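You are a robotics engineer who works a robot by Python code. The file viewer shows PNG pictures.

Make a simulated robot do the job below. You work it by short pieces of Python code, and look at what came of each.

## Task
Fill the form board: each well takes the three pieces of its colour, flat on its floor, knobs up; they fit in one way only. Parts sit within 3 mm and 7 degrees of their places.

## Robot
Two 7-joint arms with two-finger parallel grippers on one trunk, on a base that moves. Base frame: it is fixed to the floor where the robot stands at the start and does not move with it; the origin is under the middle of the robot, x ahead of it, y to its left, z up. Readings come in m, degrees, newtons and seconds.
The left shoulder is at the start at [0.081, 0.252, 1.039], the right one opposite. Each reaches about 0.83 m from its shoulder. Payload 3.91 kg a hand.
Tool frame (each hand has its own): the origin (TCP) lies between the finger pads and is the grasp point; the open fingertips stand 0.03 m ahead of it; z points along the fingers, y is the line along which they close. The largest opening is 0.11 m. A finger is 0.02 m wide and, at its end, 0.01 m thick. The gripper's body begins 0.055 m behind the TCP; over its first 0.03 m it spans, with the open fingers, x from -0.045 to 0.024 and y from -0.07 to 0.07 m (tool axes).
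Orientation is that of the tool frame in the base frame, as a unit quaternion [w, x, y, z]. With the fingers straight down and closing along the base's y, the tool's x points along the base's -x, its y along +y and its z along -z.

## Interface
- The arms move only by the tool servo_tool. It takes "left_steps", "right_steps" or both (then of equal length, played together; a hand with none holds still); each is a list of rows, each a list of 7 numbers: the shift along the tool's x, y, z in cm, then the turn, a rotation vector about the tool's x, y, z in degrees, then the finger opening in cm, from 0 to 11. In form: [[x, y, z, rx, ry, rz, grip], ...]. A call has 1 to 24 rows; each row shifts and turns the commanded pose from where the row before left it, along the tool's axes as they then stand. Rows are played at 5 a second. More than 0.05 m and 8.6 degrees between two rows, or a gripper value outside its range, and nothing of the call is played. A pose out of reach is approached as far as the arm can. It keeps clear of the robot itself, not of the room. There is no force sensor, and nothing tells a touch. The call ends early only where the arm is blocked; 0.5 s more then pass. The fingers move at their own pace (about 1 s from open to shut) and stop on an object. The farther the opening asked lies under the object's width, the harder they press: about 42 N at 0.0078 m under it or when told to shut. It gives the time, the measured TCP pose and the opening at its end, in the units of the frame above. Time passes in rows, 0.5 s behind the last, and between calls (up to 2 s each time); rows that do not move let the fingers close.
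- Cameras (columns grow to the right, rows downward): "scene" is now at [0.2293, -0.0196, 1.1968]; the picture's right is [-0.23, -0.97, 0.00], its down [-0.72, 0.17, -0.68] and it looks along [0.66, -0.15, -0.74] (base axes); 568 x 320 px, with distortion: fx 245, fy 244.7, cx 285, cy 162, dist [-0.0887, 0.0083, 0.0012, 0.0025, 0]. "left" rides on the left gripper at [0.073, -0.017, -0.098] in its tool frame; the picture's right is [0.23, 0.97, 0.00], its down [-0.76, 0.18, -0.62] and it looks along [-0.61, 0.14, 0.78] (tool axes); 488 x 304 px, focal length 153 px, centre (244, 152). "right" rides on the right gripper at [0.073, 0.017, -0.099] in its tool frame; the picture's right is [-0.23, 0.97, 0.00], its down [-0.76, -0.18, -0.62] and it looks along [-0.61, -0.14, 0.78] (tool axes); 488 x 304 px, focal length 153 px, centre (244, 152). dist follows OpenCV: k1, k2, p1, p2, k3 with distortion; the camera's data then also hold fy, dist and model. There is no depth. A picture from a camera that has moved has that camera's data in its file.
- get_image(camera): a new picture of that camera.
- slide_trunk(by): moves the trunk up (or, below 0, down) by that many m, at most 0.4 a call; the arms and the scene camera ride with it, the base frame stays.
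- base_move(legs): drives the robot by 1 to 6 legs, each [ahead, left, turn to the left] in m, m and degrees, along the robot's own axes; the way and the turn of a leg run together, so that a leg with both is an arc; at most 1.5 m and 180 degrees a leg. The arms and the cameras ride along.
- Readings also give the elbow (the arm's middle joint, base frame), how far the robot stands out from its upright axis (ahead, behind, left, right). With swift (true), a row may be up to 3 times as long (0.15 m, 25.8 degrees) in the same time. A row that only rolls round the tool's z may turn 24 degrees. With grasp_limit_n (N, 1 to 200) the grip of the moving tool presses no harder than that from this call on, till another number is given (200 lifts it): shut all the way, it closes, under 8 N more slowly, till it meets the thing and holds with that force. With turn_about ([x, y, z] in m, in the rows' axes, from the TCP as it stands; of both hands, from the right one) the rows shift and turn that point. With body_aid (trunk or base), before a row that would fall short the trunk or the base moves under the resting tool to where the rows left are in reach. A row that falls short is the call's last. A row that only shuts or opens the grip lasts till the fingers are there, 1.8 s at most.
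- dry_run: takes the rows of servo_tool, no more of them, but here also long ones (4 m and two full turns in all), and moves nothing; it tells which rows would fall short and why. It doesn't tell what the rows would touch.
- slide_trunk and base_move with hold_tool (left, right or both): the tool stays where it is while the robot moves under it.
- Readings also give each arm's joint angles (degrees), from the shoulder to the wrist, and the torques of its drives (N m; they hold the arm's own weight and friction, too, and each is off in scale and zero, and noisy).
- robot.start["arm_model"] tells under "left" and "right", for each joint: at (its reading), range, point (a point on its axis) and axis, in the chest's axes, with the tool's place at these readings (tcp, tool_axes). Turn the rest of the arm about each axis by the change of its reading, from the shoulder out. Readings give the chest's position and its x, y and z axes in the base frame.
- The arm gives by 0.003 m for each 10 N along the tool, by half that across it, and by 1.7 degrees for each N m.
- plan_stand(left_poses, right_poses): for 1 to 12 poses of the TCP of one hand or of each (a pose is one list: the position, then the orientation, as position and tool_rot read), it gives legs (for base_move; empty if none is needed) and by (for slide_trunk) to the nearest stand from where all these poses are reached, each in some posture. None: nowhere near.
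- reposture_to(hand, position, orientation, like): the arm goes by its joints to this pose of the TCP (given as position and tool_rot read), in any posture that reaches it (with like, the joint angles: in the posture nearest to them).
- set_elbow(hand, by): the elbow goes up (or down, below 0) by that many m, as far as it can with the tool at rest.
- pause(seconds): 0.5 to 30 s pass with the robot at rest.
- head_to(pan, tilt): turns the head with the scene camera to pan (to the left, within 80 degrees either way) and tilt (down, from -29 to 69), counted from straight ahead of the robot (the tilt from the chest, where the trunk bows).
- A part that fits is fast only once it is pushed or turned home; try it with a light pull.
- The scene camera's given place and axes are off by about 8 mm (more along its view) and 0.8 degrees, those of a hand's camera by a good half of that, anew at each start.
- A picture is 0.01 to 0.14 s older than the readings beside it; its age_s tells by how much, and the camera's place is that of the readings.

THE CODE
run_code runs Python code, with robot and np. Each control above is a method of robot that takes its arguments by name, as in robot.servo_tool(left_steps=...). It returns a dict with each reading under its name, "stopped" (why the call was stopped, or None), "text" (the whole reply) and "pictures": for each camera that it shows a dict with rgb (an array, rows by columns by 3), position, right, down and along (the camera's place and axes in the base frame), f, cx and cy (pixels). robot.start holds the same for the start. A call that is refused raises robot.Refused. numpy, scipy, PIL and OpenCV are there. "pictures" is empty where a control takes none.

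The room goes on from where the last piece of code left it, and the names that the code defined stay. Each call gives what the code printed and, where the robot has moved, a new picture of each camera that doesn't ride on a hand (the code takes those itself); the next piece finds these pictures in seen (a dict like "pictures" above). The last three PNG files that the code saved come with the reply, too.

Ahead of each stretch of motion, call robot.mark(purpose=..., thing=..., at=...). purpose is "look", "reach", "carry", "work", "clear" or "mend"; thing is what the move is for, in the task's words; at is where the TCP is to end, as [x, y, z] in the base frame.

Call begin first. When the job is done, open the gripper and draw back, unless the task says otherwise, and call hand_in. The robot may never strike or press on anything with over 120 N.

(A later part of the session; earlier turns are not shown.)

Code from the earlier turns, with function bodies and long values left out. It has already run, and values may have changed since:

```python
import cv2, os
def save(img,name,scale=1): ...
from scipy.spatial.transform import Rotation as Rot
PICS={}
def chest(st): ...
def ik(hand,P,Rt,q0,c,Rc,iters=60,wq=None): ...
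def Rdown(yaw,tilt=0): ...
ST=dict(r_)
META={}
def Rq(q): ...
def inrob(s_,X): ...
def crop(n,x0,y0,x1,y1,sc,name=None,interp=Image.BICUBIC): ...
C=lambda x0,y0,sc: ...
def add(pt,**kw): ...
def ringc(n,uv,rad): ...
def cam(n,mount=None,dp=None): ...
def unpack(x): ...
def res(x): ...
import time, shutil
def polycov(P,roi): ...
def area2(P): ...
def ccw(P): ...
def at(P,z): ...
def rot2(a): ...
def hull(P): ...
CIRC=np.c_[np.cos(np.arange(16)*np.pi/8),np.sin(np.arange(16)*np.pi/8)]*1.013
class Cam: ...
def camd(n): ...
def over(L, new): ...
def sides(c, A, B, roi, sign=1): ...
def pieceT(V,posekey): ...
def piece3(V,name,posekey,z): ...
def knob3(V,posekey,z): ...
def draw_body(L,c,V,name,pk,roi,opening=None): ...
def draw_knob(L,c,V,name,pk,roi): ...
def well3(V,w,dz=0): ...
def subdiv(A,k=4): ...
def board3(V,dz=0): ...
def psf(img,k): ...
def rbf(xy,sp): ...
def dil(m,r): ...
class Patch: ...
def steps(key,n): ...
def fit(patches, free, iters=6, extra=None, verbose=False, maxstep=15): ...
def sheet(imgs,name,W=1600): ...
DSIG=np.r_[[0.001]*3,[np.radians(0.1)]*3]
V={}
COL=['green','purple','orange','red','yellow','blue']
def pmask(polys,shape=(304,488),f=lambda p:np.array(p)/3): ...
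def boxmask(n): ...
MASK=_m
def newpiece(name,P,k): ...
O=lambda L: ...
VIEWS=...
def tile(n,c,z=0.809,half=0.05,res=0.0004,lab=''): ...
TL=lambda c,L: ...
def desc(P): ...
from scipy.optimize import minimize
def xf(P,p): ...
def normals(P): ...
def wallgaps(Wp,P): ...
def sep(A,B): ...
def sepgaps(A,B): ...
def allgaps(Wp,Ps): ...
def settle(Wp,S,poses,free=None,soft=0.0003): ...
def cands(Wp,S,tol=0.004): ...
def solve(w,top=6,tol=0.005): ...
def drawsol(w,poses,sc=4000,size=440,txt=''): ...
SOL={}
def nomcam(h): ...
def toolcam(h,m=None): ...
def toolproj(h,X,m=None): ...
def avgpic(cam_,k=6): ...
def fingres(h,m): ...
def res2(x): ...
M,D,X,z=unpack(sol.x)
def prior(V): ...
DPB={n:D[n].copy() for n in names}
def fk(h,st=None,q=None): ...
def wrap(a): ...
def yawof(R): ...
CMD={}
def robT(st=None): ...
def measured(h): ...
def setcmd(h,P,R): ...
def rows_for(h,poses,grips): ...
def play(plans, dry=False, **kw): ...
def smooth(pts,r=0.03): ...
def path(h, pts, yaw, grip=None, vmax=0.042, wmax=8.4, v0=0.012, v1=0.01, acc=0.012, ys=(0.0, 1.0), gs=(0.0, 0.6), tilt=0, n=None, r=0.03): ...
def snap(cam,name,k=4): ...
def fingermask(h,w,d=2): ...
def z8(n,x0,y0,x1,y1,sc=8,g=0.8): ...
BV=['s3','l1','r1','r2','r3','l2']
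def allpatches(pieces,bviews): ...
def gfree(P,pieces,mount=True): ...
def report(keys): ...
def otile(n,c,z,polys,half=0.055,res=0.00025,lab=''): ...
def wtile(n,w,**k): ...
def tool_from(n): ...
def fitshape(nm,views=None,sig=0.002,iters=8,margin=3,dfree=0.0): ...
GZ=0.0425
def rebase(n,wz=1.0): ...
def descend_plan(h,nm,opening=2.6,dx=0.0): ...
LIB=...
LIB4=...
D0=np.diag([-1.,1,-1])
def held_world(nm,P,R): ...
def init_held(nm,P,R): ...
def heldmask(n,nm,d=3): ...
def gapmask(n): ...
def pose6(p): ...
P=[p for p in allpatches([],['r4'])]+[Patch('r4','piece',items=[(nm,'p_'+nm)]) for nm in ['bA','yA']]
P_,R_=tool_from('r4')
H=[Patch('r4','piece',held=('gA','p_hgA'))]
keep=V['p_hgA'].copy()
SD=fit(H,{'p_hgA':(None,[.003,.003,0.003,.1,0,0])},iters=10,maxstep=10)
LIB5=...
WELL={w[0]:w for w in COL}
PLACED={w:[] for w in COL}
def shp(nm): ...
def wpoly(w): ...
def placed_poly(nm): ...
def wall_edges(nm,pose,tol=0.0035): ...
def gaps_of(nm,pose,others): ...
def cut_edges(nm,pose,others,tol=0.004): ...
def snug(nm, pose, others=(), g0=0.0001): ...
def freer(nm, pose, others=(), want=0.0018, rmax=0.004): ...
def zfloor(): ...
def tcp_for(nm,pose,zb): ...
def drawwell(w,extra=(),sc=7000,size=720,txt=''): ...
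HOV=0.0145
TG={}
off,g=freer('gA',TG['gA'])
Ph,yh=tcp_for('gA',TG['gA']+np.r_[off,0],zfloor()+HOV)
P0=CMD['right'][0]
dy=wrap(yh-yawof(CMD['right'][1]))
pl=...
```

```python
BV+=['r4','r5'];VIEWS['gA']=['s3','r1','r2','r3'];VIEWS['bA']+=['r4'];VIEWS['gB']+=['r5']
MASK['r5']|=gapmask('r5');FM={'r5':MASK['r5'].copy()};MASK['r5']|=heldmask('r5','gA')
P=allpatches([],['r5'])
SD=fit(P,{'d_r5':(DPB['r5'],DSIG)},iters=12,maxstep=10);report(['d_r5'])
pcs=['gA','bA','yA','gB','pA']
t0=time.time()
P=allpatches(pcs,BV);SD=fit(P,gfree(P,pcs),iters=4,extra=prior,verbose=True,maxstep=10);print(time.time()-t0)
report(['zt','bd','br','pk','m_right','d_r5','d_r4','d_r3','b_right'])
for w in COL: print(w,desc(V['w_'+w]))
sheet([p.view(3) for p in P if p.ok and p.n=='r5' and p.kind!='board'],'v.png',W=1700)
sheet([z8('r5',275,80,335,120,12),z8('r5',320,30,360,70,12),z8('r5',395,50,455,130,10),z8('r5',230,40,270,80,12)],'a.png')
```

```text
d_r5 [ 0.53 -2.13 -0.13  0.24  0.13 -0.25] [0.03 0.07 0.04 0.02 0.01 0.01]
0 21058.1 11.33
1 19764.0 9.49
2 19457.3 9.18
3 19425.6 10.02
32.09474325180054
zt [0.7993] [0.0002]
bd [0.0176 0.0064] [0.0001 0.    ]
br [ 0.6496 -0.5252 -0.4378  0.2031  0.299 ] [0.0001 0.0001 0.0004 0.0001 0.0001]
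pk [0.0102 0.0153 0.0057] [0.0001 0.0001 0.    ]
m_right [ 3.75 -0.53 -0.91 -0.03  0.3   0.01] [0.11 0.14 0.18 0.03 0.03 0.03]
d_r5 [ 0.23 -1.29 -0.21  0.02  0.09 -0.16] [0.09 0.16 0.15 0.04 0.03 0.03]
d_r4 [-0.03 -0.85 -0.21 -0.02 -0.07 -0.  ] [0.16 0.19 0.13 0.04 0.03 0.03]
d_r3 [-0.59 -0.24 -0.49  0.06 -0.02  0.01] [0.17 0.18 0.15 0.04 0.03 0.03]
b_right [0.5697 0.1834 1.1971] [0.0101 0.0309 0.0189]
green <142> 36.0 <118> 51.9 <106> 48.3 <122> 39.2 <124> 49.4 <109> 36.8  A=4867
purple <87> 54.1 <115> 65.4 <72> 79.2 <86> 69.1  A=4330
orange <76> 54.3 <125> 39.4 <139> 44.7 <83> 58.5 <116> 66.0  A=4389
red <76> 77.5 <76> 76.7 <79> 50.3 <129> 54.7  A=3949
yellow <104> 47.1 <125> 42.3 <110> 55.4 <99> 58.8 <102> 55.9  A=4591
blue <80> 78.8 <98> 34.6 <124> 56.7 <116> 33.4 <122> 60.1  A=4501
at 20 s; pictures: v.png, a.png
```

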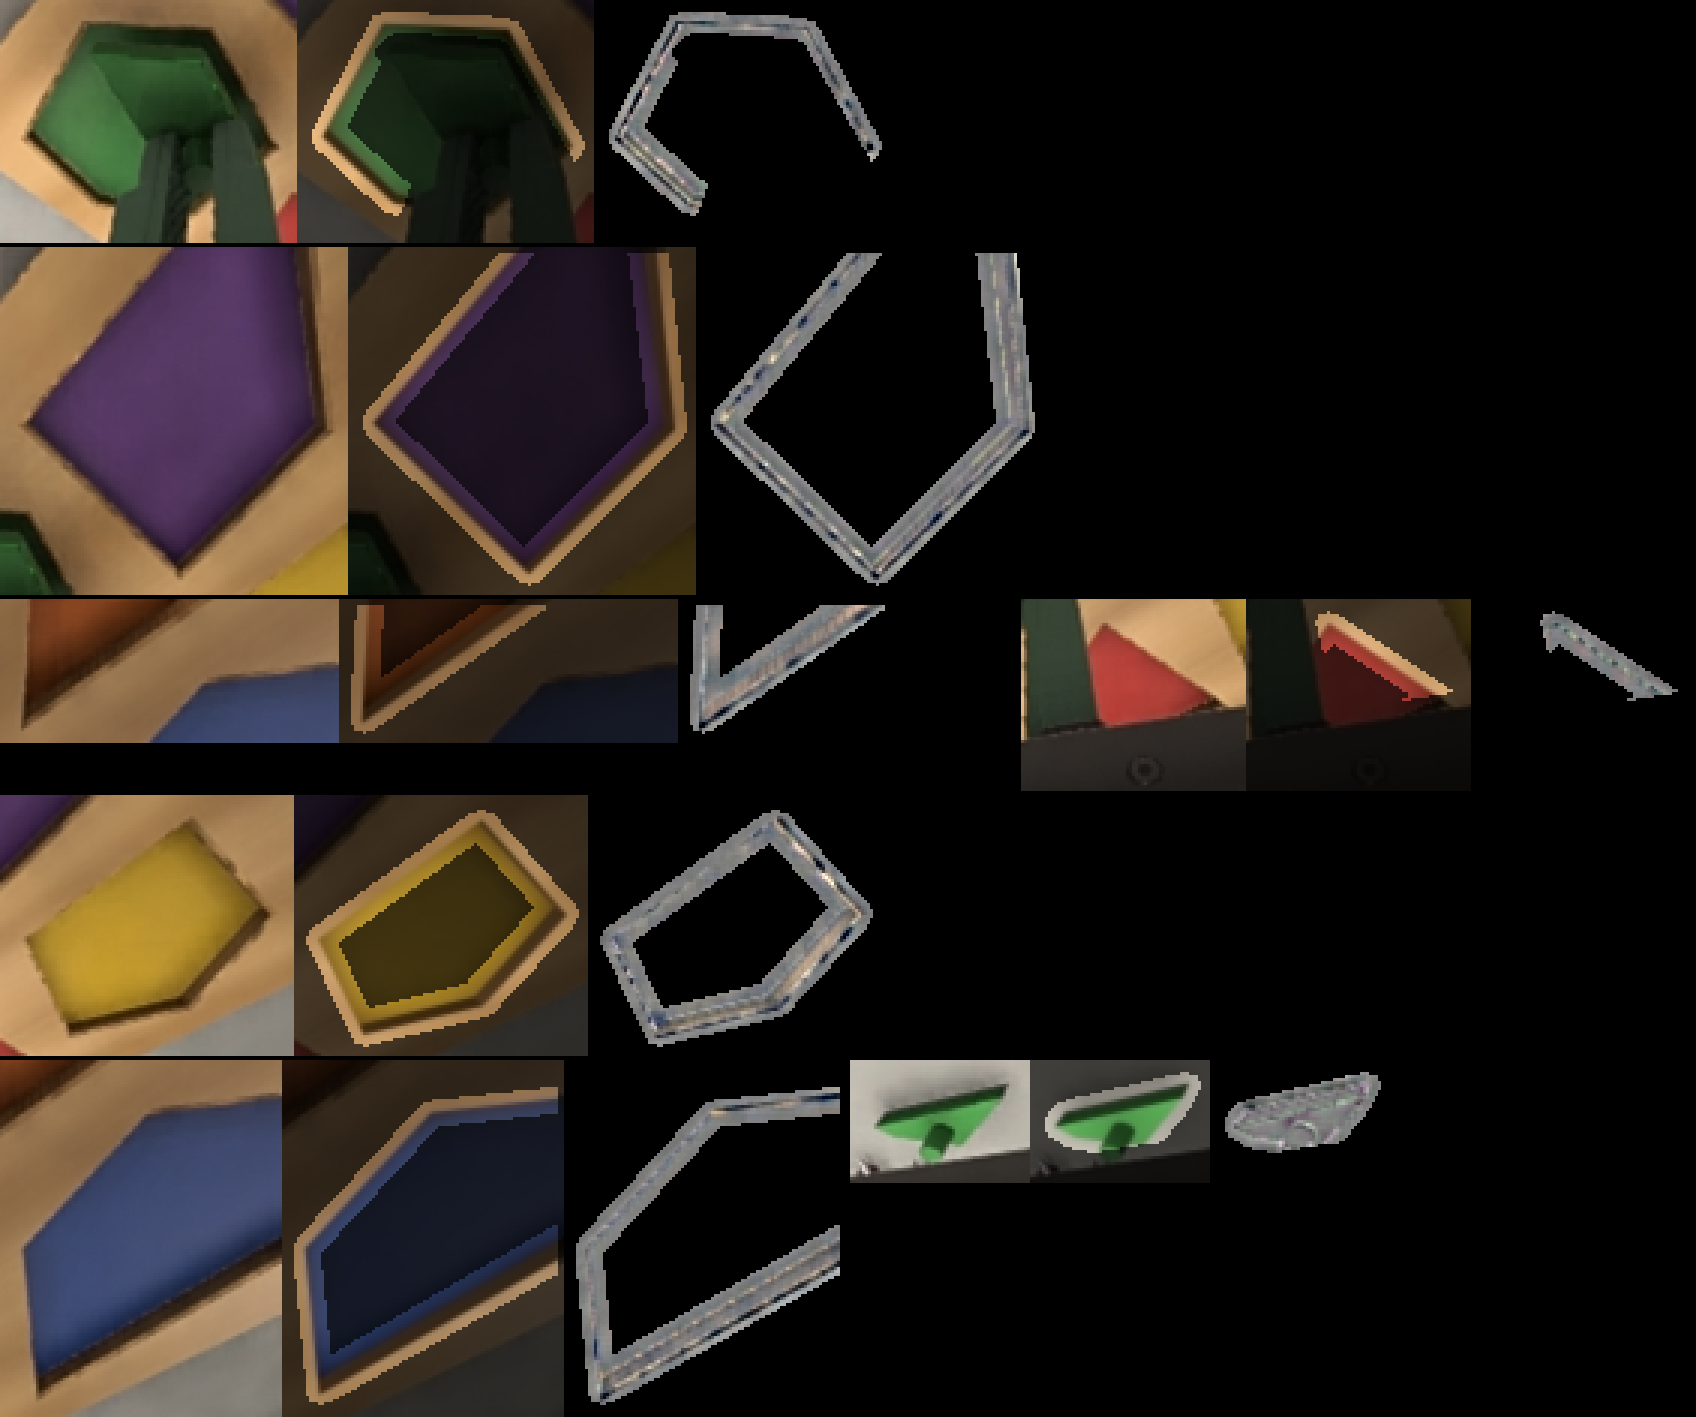

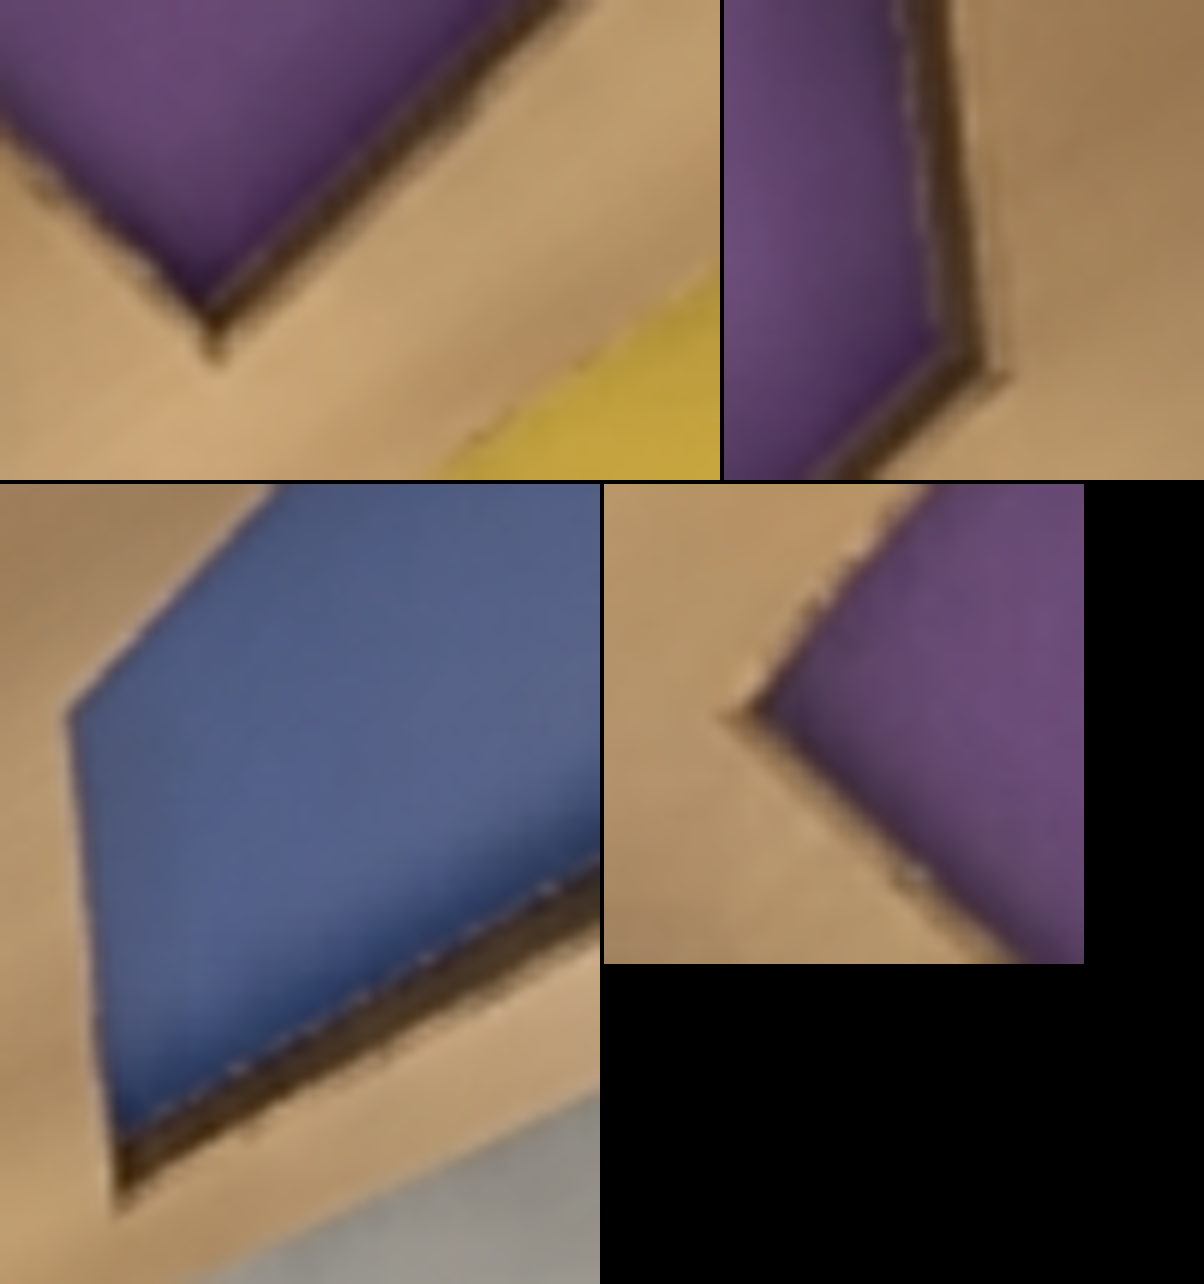

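```python
LIB=open('lib.py').read()
LIB=LIB.replace("def rot2(a):","""def offs(P,c):
    e=np.roll(P,-1,0)-P;n=np.c_[e[:,1],-e[:,0]];n/=np.linalg.norm(n,axis=1,keepdims=True);m=np.roll(n,1,0)
    return P+c*(n+m)/np.maximum(1+(n*m).sum(1),0.1)[:,None]
def rot2(a):""")
LIB=LIB.replace("""def piece3(V,name,posekey,z):
    R,t=pieceT(V,posekey);return at(V['s_'+name].reshape(-1,2),z)@R.T+t""","""def piece3(V,name,posekey,z,o=0):
    R,t=pieceT(V,posekey);P=V['s_'+name].reshape(-1,2);return at(offs(P,o) if o else P,z)@R.T+t""")
a=LIB.index("def draw_body");b=LIB.index("def draw_knob")
LIB=LIB[:a]+"""def draw_body(L,c,V,name,pk,roi,opening=None):
    tp=V['pk'][0];bv=V['ch'][1];bb=V['ch'][2];Tp=piece3(V,name,pk,tp,-bv);A=piece3(V,name,pk,tp-bv);B=piece3(V,name,pk,bb)
    new={}
    if opening is None:
        for i,v in sides(c,A,B,roi).items(): new[(name,'s',i)]=v
        for i,v in sides(c,B,piece3(V,name,pk,0,-bb),roi).items(): new[(name,'s',i)]=new.get((name,'s',i),0)+v
    else:
        zr=max(bb,min(tp-bv,V['bd'][0]-V['ch'][0]-V[pk][2]));Mi=piece3(V,name,pk,zr)
        for i,v in sides(c,Mi,B,roi).items(): new[(name,'s',i)]=v*opening
        if zr<tp-bv:
            for i,v in sides(c,A,Mi,roi).items(): new[(name,'s',i)]=new.get((name,'s',i),0)+v
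    for i,v in sides(c,Tp,A,roi).items(): new[(name,'bev',i)]=v
    new[(name,'top')]=polycov(c(Tp),roi)
    tot=np.maximum(sum(new.values()),1)
    over(L,{k:v/tot for k,v in new.items()})
"""+LIB[b:]
a=LIB.index("            A=well3(V,s.w);B=well3");b=LIB.index("            over(L,new)\n        if len(s.items)>1")
LIB=LIB[:a]+"""            ch=V['ch'][0];A=well3(V,s.w,-ch);B=well3(V,s.w,-V['bd'][1]);O=at(offs(A[:,:2],ch),A[0,2]+ch)
            oo=polycov(c(O),roi);op=np.minimum(oo,polycov(c(A),roi))
            new={('wall','s',i):v for i,v in sides(c,A,B,roi,-1).items()}
            fl=polycov(c(B),roi);wl=np.clip(op-fl,0,1);tot=sum(new.values())+1e-9
            new={k:v/tot*wl for k,v in new.items()};new[('floor',)]=np.clip(op-sum(new.values()),0,1)
            for i,v in sides(c,O,A,roi,-1).items(): new[('rim','s',i)]=v
            tot=np.maximum(sum(new.values()),1);new={k:v/tot for k,v in new.items()}
"""+LIB[b:]
LIB=LIB.replace("            if key[0]=='wall':\n","""            if len(key)>1 and key[1]=='bev':
                wd=L[(key[0],'top')][sel]>0.95
                if wd.sum()>3: rg=[0.15*np.sum(cv**2)+0.5];mus[len(reg)]=0.95*np.median(s.y[wd],0)
            if key[0]=='rim':
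                wd=L[('bg',)][sel]>0.95
                if wd.sum()>5: rg=[0.3*np.sum(cv**2)+1];mus[len(reg)]=0.85*np.median(s.y[wd],0)
            if key[0]=='wall':
""")
LIB=LIB.replace("rg=[0.5*np.sum(cv**2)+3]","rg=[0.1*np.sum(cv**2)+3]")
LIB=LIB.replace("(key[1]=='s' and cv.sum()>25)","(key[1]=='s' and key[0]!='rim' and cv.sum()>25)")
LIB=LIB.replace("s.keys=['d_'+n,'m_'+cn,'k_'+cn,'b_'+cn,'zt']","s.keys=['d_'+n,'m_'+cn,'k_'+cn,'b_'+cn,'zt','ch']")
LIB=LIB.replace("if s.kind=='well': P.append(well3(V,s.w))","if s.kind=='well': A=well3(V,s.w);P.append(at(offs(A[:,:2],0.001),A[0,2]))")
open('lib.py','w').write(LIB);exec(LIB)
V['ch']=np.array([0.0009,0.0005,0.0005])
for w in COL: V['w_'+w]=offs(wpoly(w),-0.0002).ravel()
V['bd']+=0.0005
t0=time.time()
P=allpatches(pcs,['s3','l1','r2','r3','l2','r4','r5']);fr=gfree(P,pcs);fr['ch']=(None,0.0004)
SD=fit(P,fr,iters=4,extra=prior,verbose=True,maxstep=10);print(time.time()-t0)
report(['zt','bd','ch','br','pk','m_right','d_r5','d_r4','d_r3','b_right'])
for w in COL: print(w,desc(V['w_'+w]))
for nm in pcs: print(nm,desc(V['s_'+nm]))
sheet([p.view(3) for p in P if p.ok and p.n in('r5','r4') and p.kind!='board'],'v.png',W=1700)
```

```text
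0 17593.6 16.54
1 16703.9 8.04
2 16617.5 6.44
3 16590.8 8.17
56.29147481918335
zt [0.7992] [0.0002]
bd [0.0179 0.0073] [0.0001 0.0001]
ch [ 0.0013  0.0006 -0.0003] [0. 0. 0.]
br [ 0.6497 -0.5249 -0.4391  0.2035  0.2995] [0.0001 0.0001 0.0004 0.0001 0.0001]
pk [0.0102 0.0152 0.0057] [0.0001 0.0001 0.    ]
m_right [ 3.59 -1.   -1.03 -0.06  0.34  0.06] [0.11 0.13 0.18 0.03 0.03 0.03]
d_r5 [ 0.4  -1.4  -0.81  0.14  0.11 -0.13] [0.08 0.16 0.16 0.04 0.03 0.03]
d_r4 [ 0.44 -0.47  0.1  -0.    0.   -0.07] [0.17 0.19 0.13 0.04 0.03 0.03]
d_r3 [-0.19  0.02 -0.44  0.01  0.07  0.  ] [0.17 0.18 0.15 0.04 0.03 0.03]
b_right [0.5585 0.4312 1.174 ] [0.01   0.0385 0.0209]
green <142> 35.7 <118> 51.8 <106> 47.9 <122> 39.6 <123> 48.9 <110> 36.3  A=4817
purple <88> 54.0 <115> 65.5 <72> 79.3 <86> 68.7  A=4319
orange <76> 54.0 <125> 40.1 <139> 44.2 <83> 58.5 <116> 65.8  A=4379
red <76> 76.8 <76> 76.3 <79> 49.9 <129> 54.1  A=3883
yellow <104> 46.7 <124> 42.4 <110> 55.4 <99> 58.3 <102> 55.7  A=4556
blue <80> 78.6 <98> 34.5 <123> 56.7 <116> 33.1 <122> 59.7  A=4463
gA <123> 31.4 <61> 53.6 <105> 31.4 <71> 46.6  A=1429
bA <91> 73.0 <110> 16.9 <98> 34.5 <122> 55.8 <119> 4.8  A=1581
yA <48> 35.7 <123> 41.2 <110> 20.7 <78> 68.8  A=1312
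gB <67> 11.8 <142> 34.3 <118> 49.8 <33> 76.4  A=1170
pA <71> 48.9 <75> 45.4 <99> 23.1 <115> 44.0  A=1536
at 20 s; pictures: v.png
```

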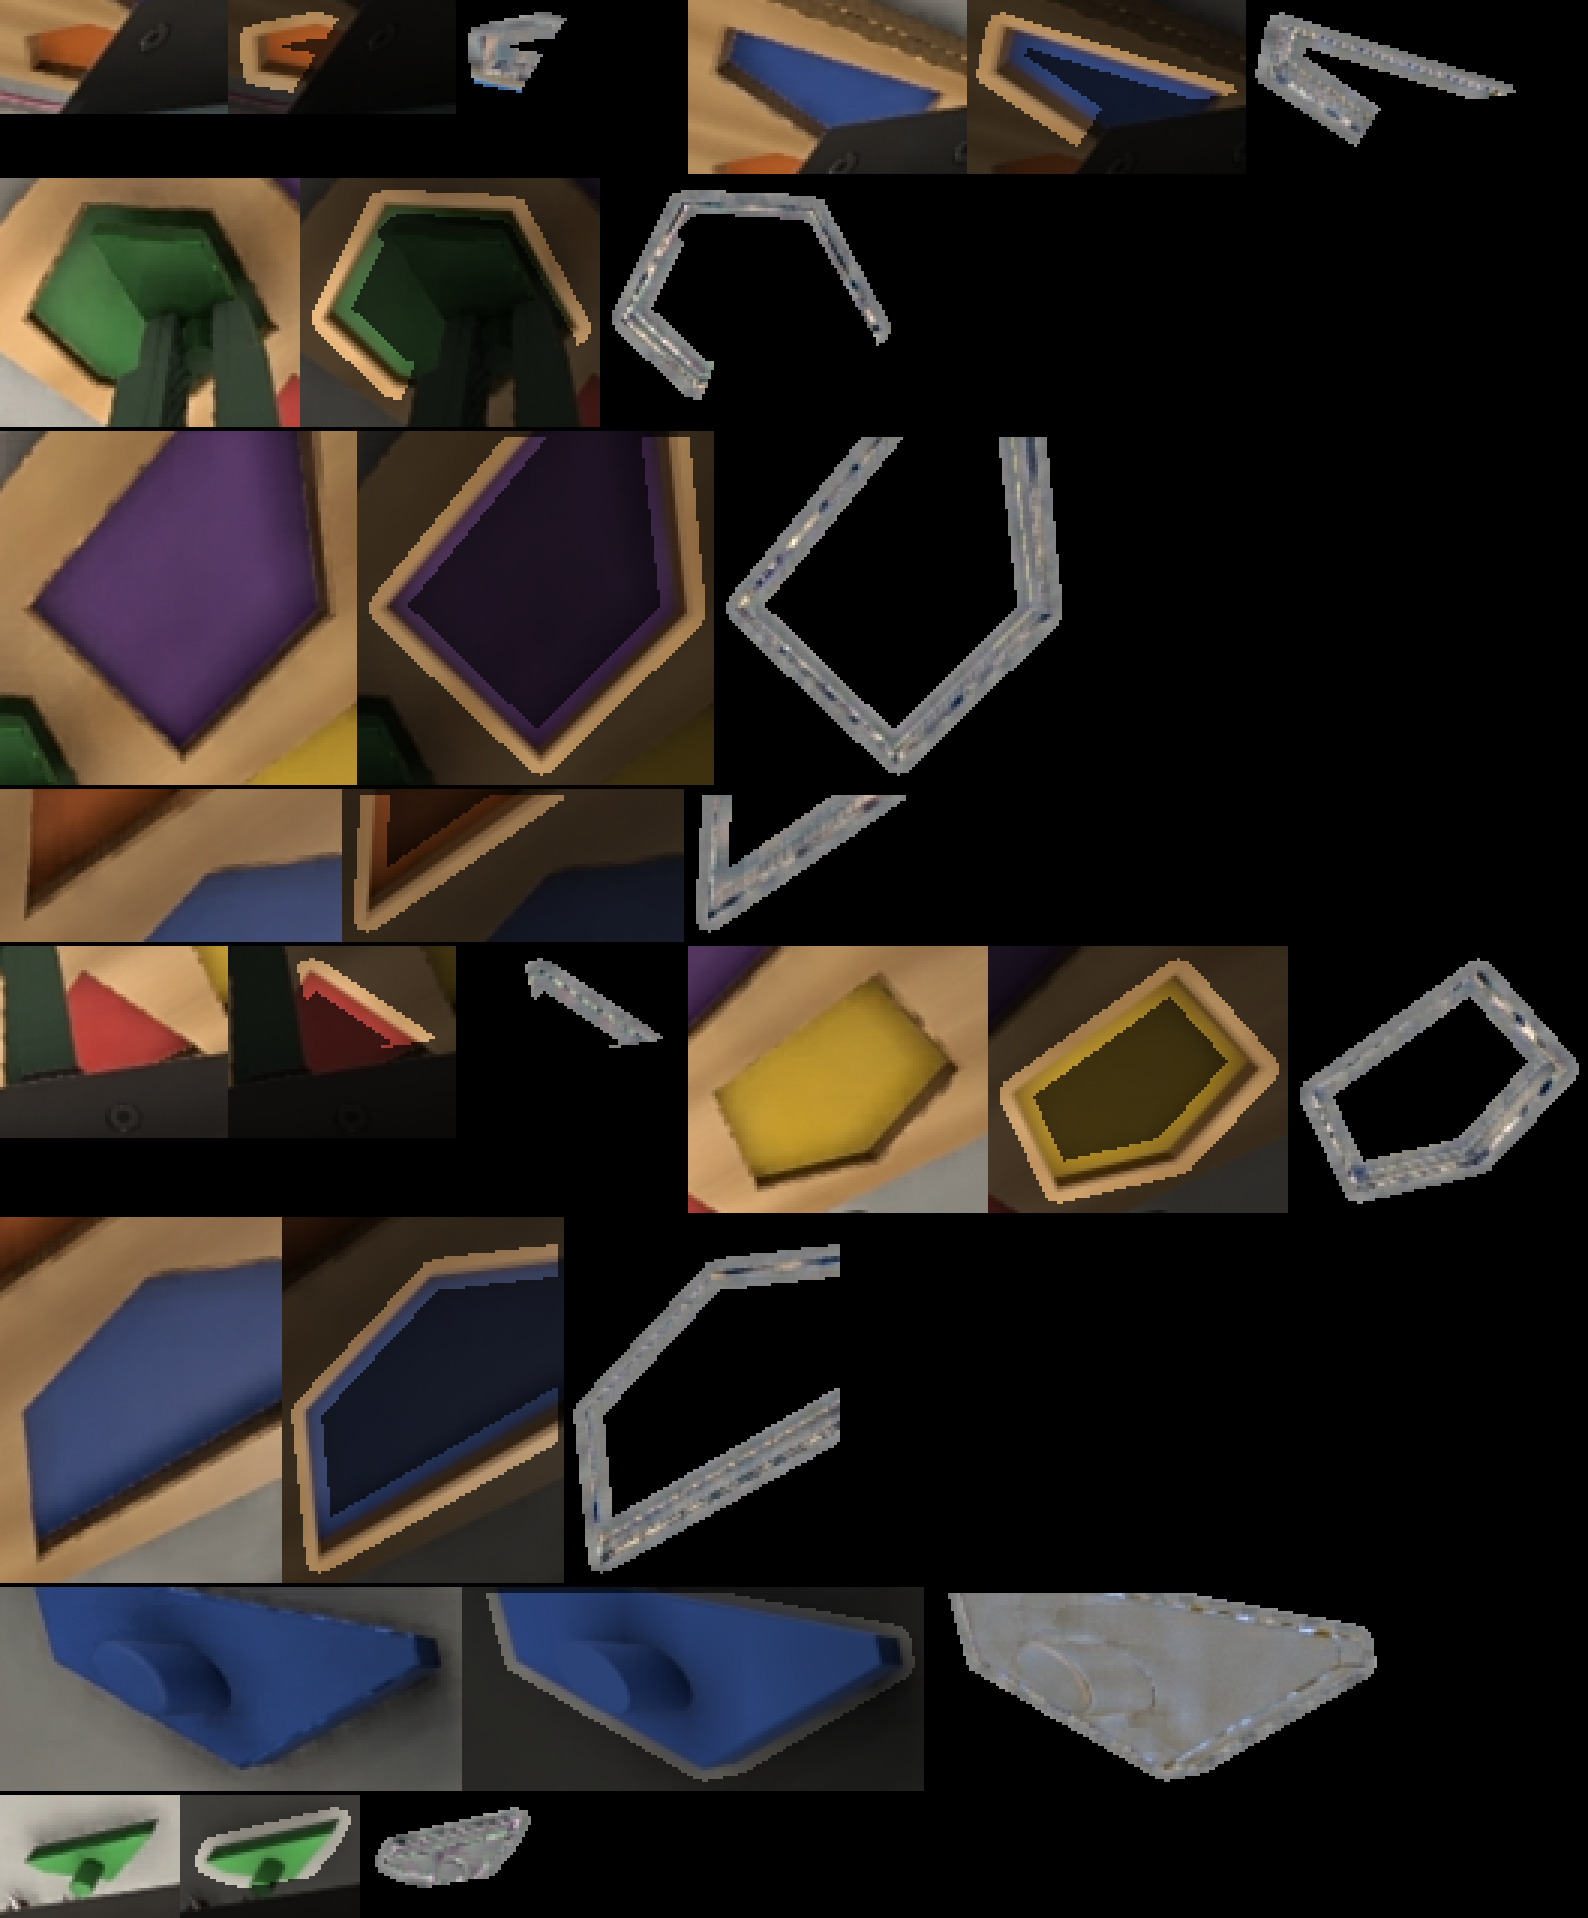

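```python
V['ch'][2]=0.0001;V['ch'][0]=0.0012
FM['r4']=MASK['r4']
def held_patch(n,nm,w=None):
    p=Patch(n,'piece',held=(nm,'p_h'+nm)) if w is None else Patch(n,'well',w,items=[(o,'p_w'+o) for o in PLACED[w]],held=(nm,'p_h'+nm))
    return p
P_,R_=tool_from('r4');V['p_hgA'][2]=V['zt'][0]+GZ-P_[2]
H=[held_patch('r4','gA')];SD=fit(H,{'p_hgA':(None,[.003,.003,0,.1,0,0])},iters=10,maxstep=10);print('r4',pose6(V['p_hgA']));k4=V['p_hgA'].copy()
MASK['r5']=FM['r5']
H5=[held_patch('r5','gA','green')];SD=fit(H5,{'p_hgA':(None,[.003,.003,0,.1,0,0])},iters=10,maxstep=10);print('r5',pose6(V['p_hgA']),pose6(SD['p_hgA']))
sheet([H5[0].view(5)],'v.png')
MASK['r5']=FM['r5']|heldmask('r5','gA')
V['p_hgA']=(k4+V['p_hgA'])/2
TG['gA']=snug('gA',TG['gA']);print(TG['gA'],np.sort(gaps_of('gA',TG['gA'],[]))[:6]*1e3)
P_,R_=tool_from('r5');Rw,tw=held_world('gA',P_,R_);print(tw,np.degrees(np.arctan2(Rw[1,0],Rw[0,0])),np.degrees(TG['gA'][2]),'tilt',np.degrees(Rw[:2,2]),'above floor',tw[2]-zfloor())
print((P_-CMD['right'][0])*1e3)
```

```text
r4 [ -0.51  -0.02   0.46 -23.46   0.     0.  ]
r5 [ -0.66   0.21   0.46 -23.68   0.     0.  ] [0.12 0.13 0.   0.33 0.   0.  ]
[ 0.7148 -0.4736  1.8035] [0.1    0.1    0.1    0.6158 0.6495 7.097 ]
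[ 0.7171 -0.4703  0.8257] 102.63268405024843 103.33512150126542 tilt [-0.1441 -0.3752] above floor 0.015973447351113057
[-0.4218  0.0922  0.6025]
at 20 s; pictures: v.png
```

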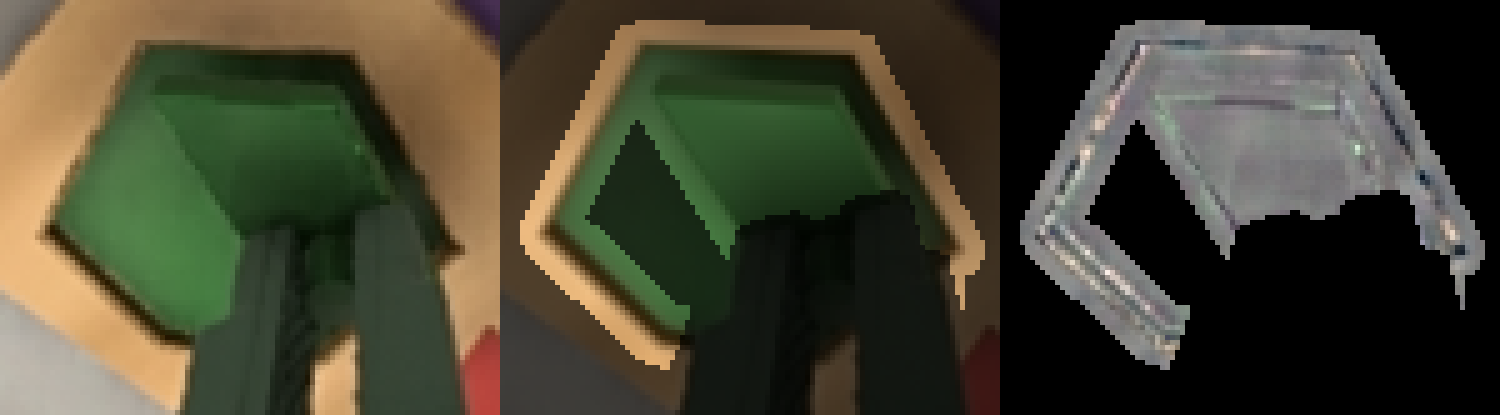

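```python
LIB6=r'''
def piece_now(nm,n):
    P_,R_=tool_from(n);Rw,tw=held_world(nm,P_,R_);return np.r_[tw[:2],np.arctan2(Rw[1,0],Rw[0,0])],tw[2]-zfloor(),Rw
def piece_plan(h,nm,n,way):
    # way: list of (pose xy-yaw, height above the floor) for the piece; moves are relative to where picture n saw it
    p0,z0,Rw=piece_now(nm,n);P_,R_=tool_from(n);Pc,Rc=META[n]['cmd'][h];lever=np.r_[p0[:2],0]-np.r_[P_[:2],0];poses=[]
    for p,z in way:
        da=(p[2]-p0[2]+np.pi)%(2*np.pi)-np.pi;Rz=Rot.from_euler('z',da).as_matrix()
        poses.append((Pc+np.r_[p[:2]-p0[:2],z-z0]+lever-Rz@lever,Rz@Rc))
    return poses,[0.0]*len(poses)
def insert_way(tg,off,zend=0.0):
    o=np.r_[off,0]
    if np.linalg.norm(o)<1e-4: return [(tg,0.0125),(tg,0.0095),(tg,0.0065),(tg,0.0035),(tg,0.001),(tg,zend)]
    return [(tg+o,0.0105),(tg+o,0.006),(tg+o,0.003),(tg+o*0.6,0.0015),(tg+o*0.2,0.0008),(tg,zend)]
def board_patches(n,skip=()):
    return [Patch(n,'well',w,items=[(o,'p_w'+o) for o in PLACED[w]]) for w in COL if w not in skip]+[Patch(n,'board')]
def placedmask(n,skipw=None):
    c=Cam(n,V);m=np.zeros(PICS[n]['rgb'].shape[:2],np.uint8)
    for w in COL:
        if w==skipw: continue
        for o in PLACED[w]:
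            for X in (np.r_[piece3(V,o,'p_w'+o,0.006),piece3(V,o,'p_w'+o,V['pk'][0])],np.r_[knob3(V,'p_w'+o,V['pk'][0]),knob3(V,'p_w'+o,V['pk'][0]+V['pk'][1])]):
                if ((X-c.pos)@c.R[:,2]).min()>0.01: cv2.fillConvexPoly(m,np.round(hull(np.clip(c(X),-2000,2000))*8).astype(np.int32),1,8,3)
    return dil(m,2)
def boxmask(n):
    A=np.array([X[('P','boxFLtop')],X[('P','boxFRtop')],X[('T','boxNRb')],X[('T','boxNLb')]])[:,:2];c=Cam(n,V)
    Q=np.r_[subdiv(at(A,0.799),12),subdiv(at(A,0.876),12)];Q=Q[(Q-c.pos)@c.R[:,2]>0.015];m=np.zeros(PICS[n]['rgb'].shape[:2],np.uint8)
    if len(Q)>2: cv2.fillConvexPoly(m,np.round(hull(np.clip(c(Q),-3000,3000))).astype(np.int32),1)
    return dil(m,3)
def infront(p):
    c=Cam(p.n,V);Q=well3(V,p.w) if p.kind=='well' else (subdiv(board3(V)) if p.kind=='board' else piece3(V,*p.items[0],0));return ((Q-c.pos)@c.R[:,2]).min()>0.012
def locate(n,nm=None,iters=10,sig=1.0):
    # the camera against the board; a held piece is masked
    if n not in FM: FM[n]=MASK[n]|gapmask(n) if nm else MASK[n].copy()
    MASK[n]=FM[n]|boxmask(n)|(heldmask(n,nm) if nm else False)
    P=[p for p in board_patches(n) if infront(p)]
    for p in P: p.mask=placedmask(n,p.w)
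    SD=fit(P,{'d_'+n:(DPB[n],DSIG*sig)},iters=iters,maxstep=10)
    print(n,'d',pose6(V['d_'+n]-DPB[n]),'sd',pose6(SD['d_'+n]),'rms',[round(p.rms,1) for p in P if p.ok]);return P
def refit_held(n,nm,w=None,apply=1.0,sig=(.002,.002,0,.06,0,0)):
    old=V['p_h'+nm].copy();mk=MASK[n];MASK[n]=FM[n];p=held_patch(n,nm,w)
    SD=fit([p],{'p_h'+nm:(None,list(sig))},iters=8,maxstep=10);print('held',pose6(old),'->',pose6(V['p_h'+nm]),'sd',pose6(SD['p_h'+nm]),'rms %.1f'%p.rms)
    im=p.view(5);MASK[n]=mk;V['p_h'+nm]=old+(V['p_h'+nm]-old)*apply;return im
def state(nm,n):
    p,z,Rw=piece_now(nm,n);w=WELL[nm[0]];d=p-TG[nm];h=META[n]['cam'];P_,R_=tool_from(n)
    print(nm,'from target mm',(d[:2]*1e3).round(2),'deg',round(wrap(np.degrees(d[2])),2),'above floor %.2f'%(z*1e3),'tilt',np.degrees(Rw[:2,2]).round(2),'gaps',(np.sort(gaps_of(nm,p,PLACED[w]))[:5]*1e3).round(2),'tcp-cmd',((P_-META[n]['cmd'][h][0])*1e3).round(2))
    return p,z
'''
open('lib6.py','w').write(LIB6);exec(LIB6)
off,g=freer('gA',TG['gA']);print(off,g)
pl={'right':piece_plan('right','gA','r5',insert_way(TG['gA'],off,0.0002))};print(np.array(rows_for('right',*pl['right'])))
play(pl)
snap('right','r6');locate('r6','gA');im=refit_held('r6','gA','green',apply=0);state('gA','r6');sheet([im],'v.png');save(z8('r6',160,60,300,170,9),'a.png')
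```

```text
[0.0026 0.0031] 0.00172
[[ 0.0328  0.0007  0.5473  0.      0.     -0.7024  0.    ]
 [ 0.      0.      0.45    0.      0.      0.      0.    ]
 [ 0.      0.      0.3     0.      0.      0.      0.    ]
 [ 0.0353  0.1561  0.15    0.      0.      0.      0.    ]
 [ 0.0353  0.1561  0.07    0.      0.      0.      0.    ]
 [ 0.0176  0.078   0.06    0.      0.      0.      0.    ]]
right at [ 0.7133 -0.4729  0.8535] err mm [-1.5  0.5  2.1] deg [ 0.05 -0.15  0.02] w 0.011 q [122.  14. -87.  68.  88. -92. -95.]
r6 d [ 0.28 -0.66 -0.76  0.26  0.02 -0.04] sd [0.03 0.08 0.04 0.03 0.01 0.01] rms [np.float64(6.2), np.float64(4.2), np.float64(4.4), np.float64(3.1), np.float64(3.8), np.float64(3.5), np.float64(3.1)]
held [ -0.59   0.09   0.46 -23.57   0.     0.  ] -> [ -0.56   0.61   0.46 -22.6    0.     0.  ] sd [0.06 0.08 0.   0.14 0.   0.  ] rms 4.9
gA from target mm [-0.03  0.28] deg 0.32 above floor 1.37 tilt [-0.15 -0.37] gaps [0.19 0.45 0.56 0.56 0.9 ] tcp-cmd [-0.47  0.38  1.77]
at 22 s; pictures: scene, v.png, a.png
```

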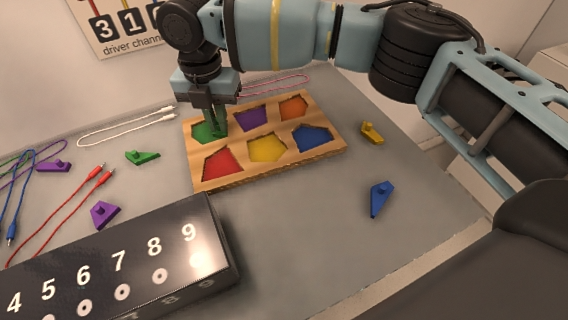

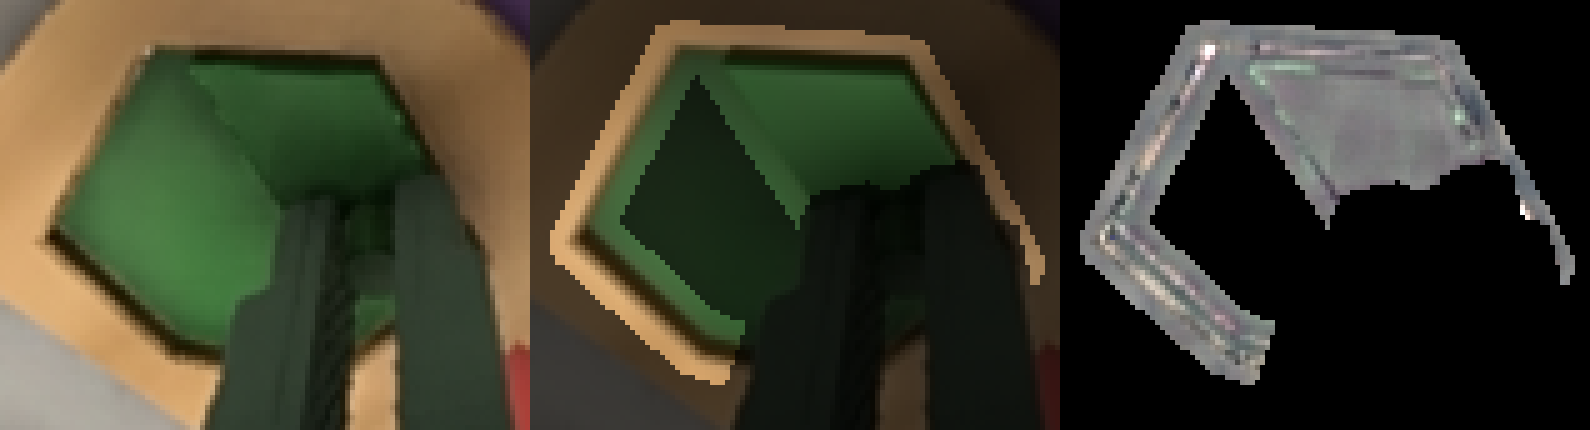

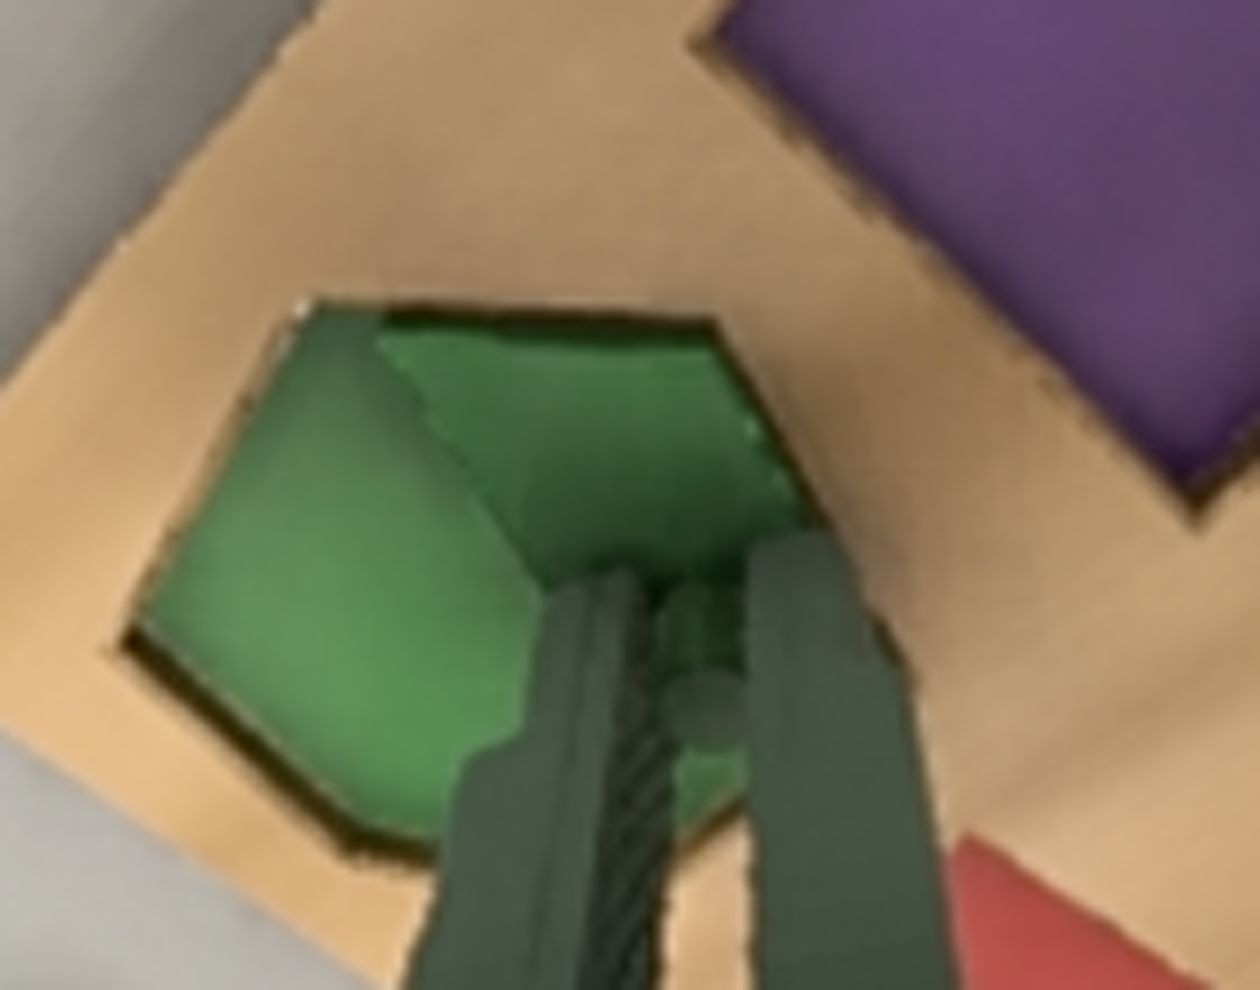

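```python
print(META['r5']['st']['right_joint torques'],META['r6']['st']['right_joint torques'])
p_,z_=state('gA','r6')
robot.mark(purpose="clear",thing="green piece",at=[0.7148,-0.4736,0.90])
play({'right':([tuple(CMD['right'])],[2.2])})
print(ST['right_joint torques'])
snap('right','r7');V['p_wgA']=np.array([p_[0],p_[1],zfloor()-V['zt'][0],p_[2],0,0]);PLACED['green'].append('gA')
P=locate('r7');print((tool_from('r7')[0]-CMD['right'][0])*1e3)
p=[q for q in P if q.w=='green'][0]
SD=fit([p],{'p_wgA':(None,[.002,.002,.002,.05,0,0])},iters=10,maxstep=10);print(pose6(V['p_wgA']),pose6(SD['p_wgA']),TG['gA'][:2]*1e3,np.degrees(TG['gA'][2]))
sheet([p.view(5)],'v.png');save(z8('r7',160,60,300,170,9),'a.png')
```

```text
[22.38, 0.21, 6.24, 0.33, -0.14, 0.03, 0.02] [20.58, 0.67, 5.36, -0.28, -0.28, -0.23, -0.01]
gA from target mm [-0.03  0.28] deg 0.32 above floor 1.37 tilt [-0.15 -0.37] gaps [0.19 0.45 0.56 0.56 0.9 ] tcp-cmd [-0.47  0.38  1.77]
right at [ 0.7132 -0.4729  0.8532] err mm [-1.6  0.5  1.8] deg [ 0.05 -0.15  0.02] w 0.0218 q [122.  14. -87.  68.  88. -92. -95.]
[21.27, -0.44, 5.24, 0.16, -0.05, -0.16, 0.0]
r7 d [ 0.29 -0.92 -0.64  0.23  0.02 -0.02] sd [0.03 0.07 0.04 0.02 0.01 0.01] rms [np.float64(6.0), np.float64(4.7), np.float64(4.1), np.float64(3.1), np.float64(3.9), np.float64(3.8), np.float64(3.3)]
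[-0.544   0.0177  1.6058]
[ 714.3  -475.29   15.47  105.39    0.      0.  ] [0.08 0.06 0.22 0.16 0.   0.  ] [ 714.7546 -473.5966] 103.33512150126542
at 22 s; pictures: scene, v.png, a.png
```

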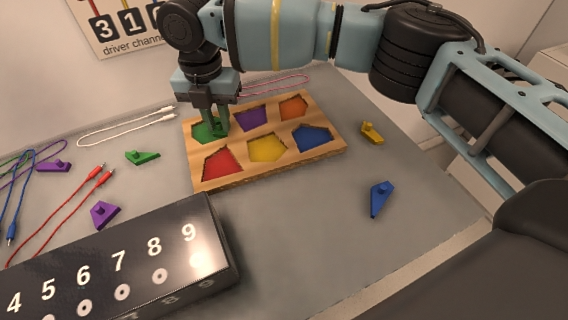

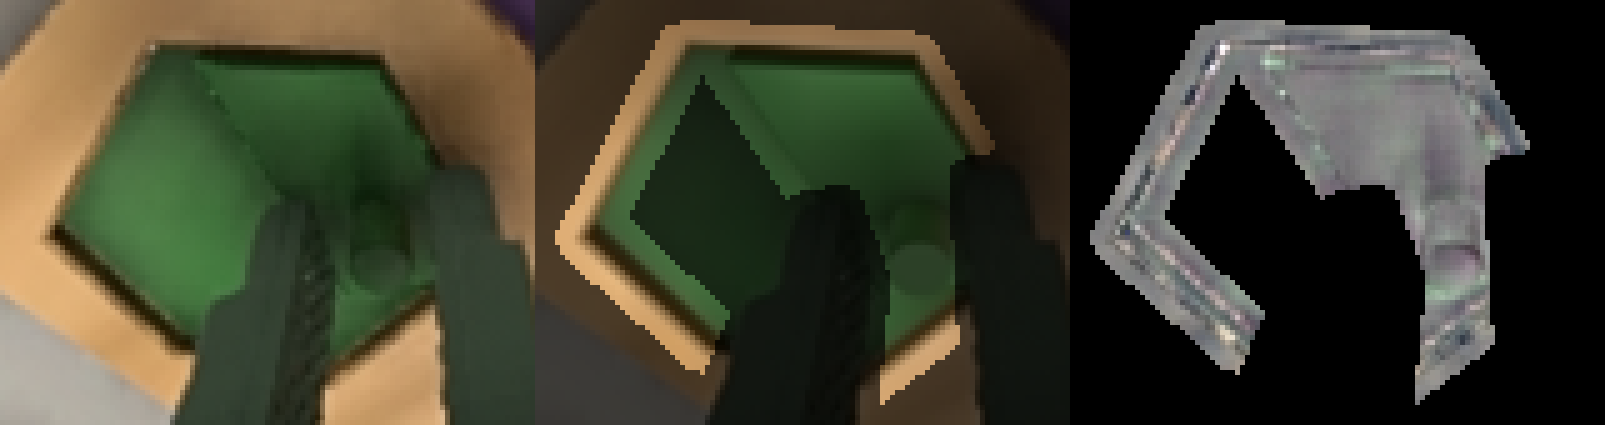

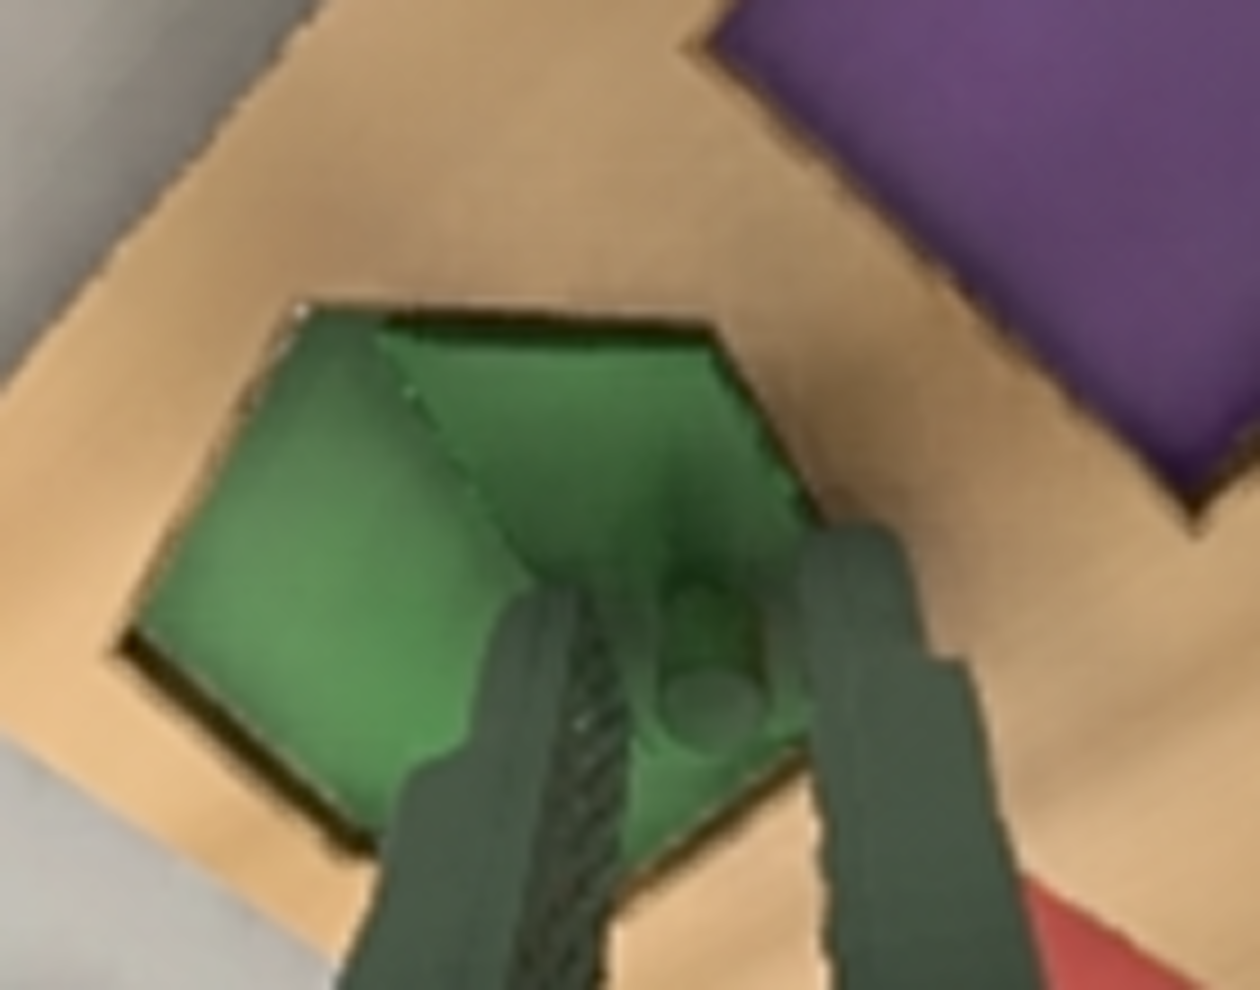

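```python
V['p_wgA']=np.array([p_[0],p_[1],0.0117,p_[2],0,0])
LIB7=r'''
_GM={}
def holdmask(h):
    if h not in _GM:
        META['_'+h]=dict(cam=h);_GM[h]=fingermask(h,0.011)|gapmask('_'+h)
    return _GM[h]
def grasp_info(h,nm,yaw):
    S=shp(nm)@rot2(V['p_'+nm][3]-np.radians(yaw)).T;m=holdmask(h);n,_=normals(S);I=np.eye(3)*1e-3
    for i in range(len(S)):
        a,b=S[i],S[(i+1)%len(S)];k=max(2,int(np.linalg.norm(b-a)/0.002));Q=np.linspace(a,b,k,endpoint=False)
        uv=np.round(toolproj(h,np.c_[-Q[:,0],Q[:,1],np.full(k,GZ-0.01)])).astype(int);ok=~m[np.clip(uv[:,1],0,303),np.clip(uv[:,0],0,487)]
        for q in Q[ok]: j=np.r_[n[i],(q[0]*n[i,1]-q[1]*n[i,0])/0.03];I+=np.outer(j,j)
    Cv=np.linalg.inv(I);return max(np.sqrt(np.trace(J@Cv@J.T)) for J in [np.array([[1,0,-q[1]/0.03],[0,1,q[0]/0.03]]) for q in S])
def finger_air(pose,yaw,knobs,op=0.022):
    d=0.1
    for k in knobs:
        q=np.abs((np.array(k)-pose[:2])@rot2(np.radians(yaw)));d=min(d,np.linalg.norm(np.maximum(q-[0.0105,op/2+0.0105],0))-0.006)
    return d
def yaw_table(h,nm,pose,knobs=None,step=15):
    w=WELL[nm[0]];knobs=[V['p_w'+o][:2] for c in COL for o in PLACED[c]] if knobs is None else knobs
    dy=wrap(np.degrees(pose[2]-V['p_'+nm][3]));print(nm,'turn',round(dy,1),'now',round(yawof(CMD[h][1]),1))
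    print('  '.join('%d:%.2f/%.0f'%(y,grasp_info(h,nm,y),min(99,finger_air(pose,y+dy,knobs)*1e3)) for y in range(-180,180,step)))
def joints(h,P,yaw,q0=None,st=None):
    c,Rc=chest(st or ST);q=np.array(ST[h+'_joint angles'] if q0 is None else q0,float);q[6]=0
    best=None
    for q7 in (0,-120,120):
        q[6]=q7;qq,e=ik(h,P,Rdown(yaw),q,c,Rc)
        if best is None or e<best[1]-1e-3: best=(qq,e)
    return best[0].round(),round(best[1],4)
'''
open('lib7.py','w').write(LIB7);exec(LIB7)
SOL['blue']=settle(wpoly('blue'),[shp('b'+k) for k in 'ABC'],SOL['blue'])[0]
TG['bA']=snug('bA',SOL['blue'][0]);print(TG['bA'],np.sort(gaps_of('bA',TG['bA'],[]))[:8]*1e3)
yaw_table('right','bA',TG['bA'])
print(joints('right',np.r_[V['p_bA'][:2],0.8425],30),joints('right',np.r_[TG['bA'][:2],0.853],-63))
```

```text
[ 0.5535 -0.6122 -1.6337] [0.1    0.1    0.1    0.1123 0.4278 0.5592 0.7999 0.9464]
bA turn -93.6 now 127.3
-180:0.43/99  -165:0.43/99  -150:0.46/99  -135:0.59/99  -120:0.83/99  -105:0.79/99  -90:0.82/99  -75:0.96/99  -60:0.92/99  -45:0.86/99  -30:0.64/99  -15:0.51/99  0:0.45/99  15:0.43/99  30:0.43/99  45:0.43/99  60:0.44/99  75:0.47/99  90:2.50/99  105:2.05/99  120:1.68/99  135:1.40/99  150:1.40/99  165:1.36/99
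(array([120.,  72., -89., 140.,  88., -89.,  17.]), np.float64(0.0)) (array([119.,  51., -85., 105.,  88., -93.,  95.]), np.float64(0.0))
at 22 s; pictures: none, as the robot has not moved
```

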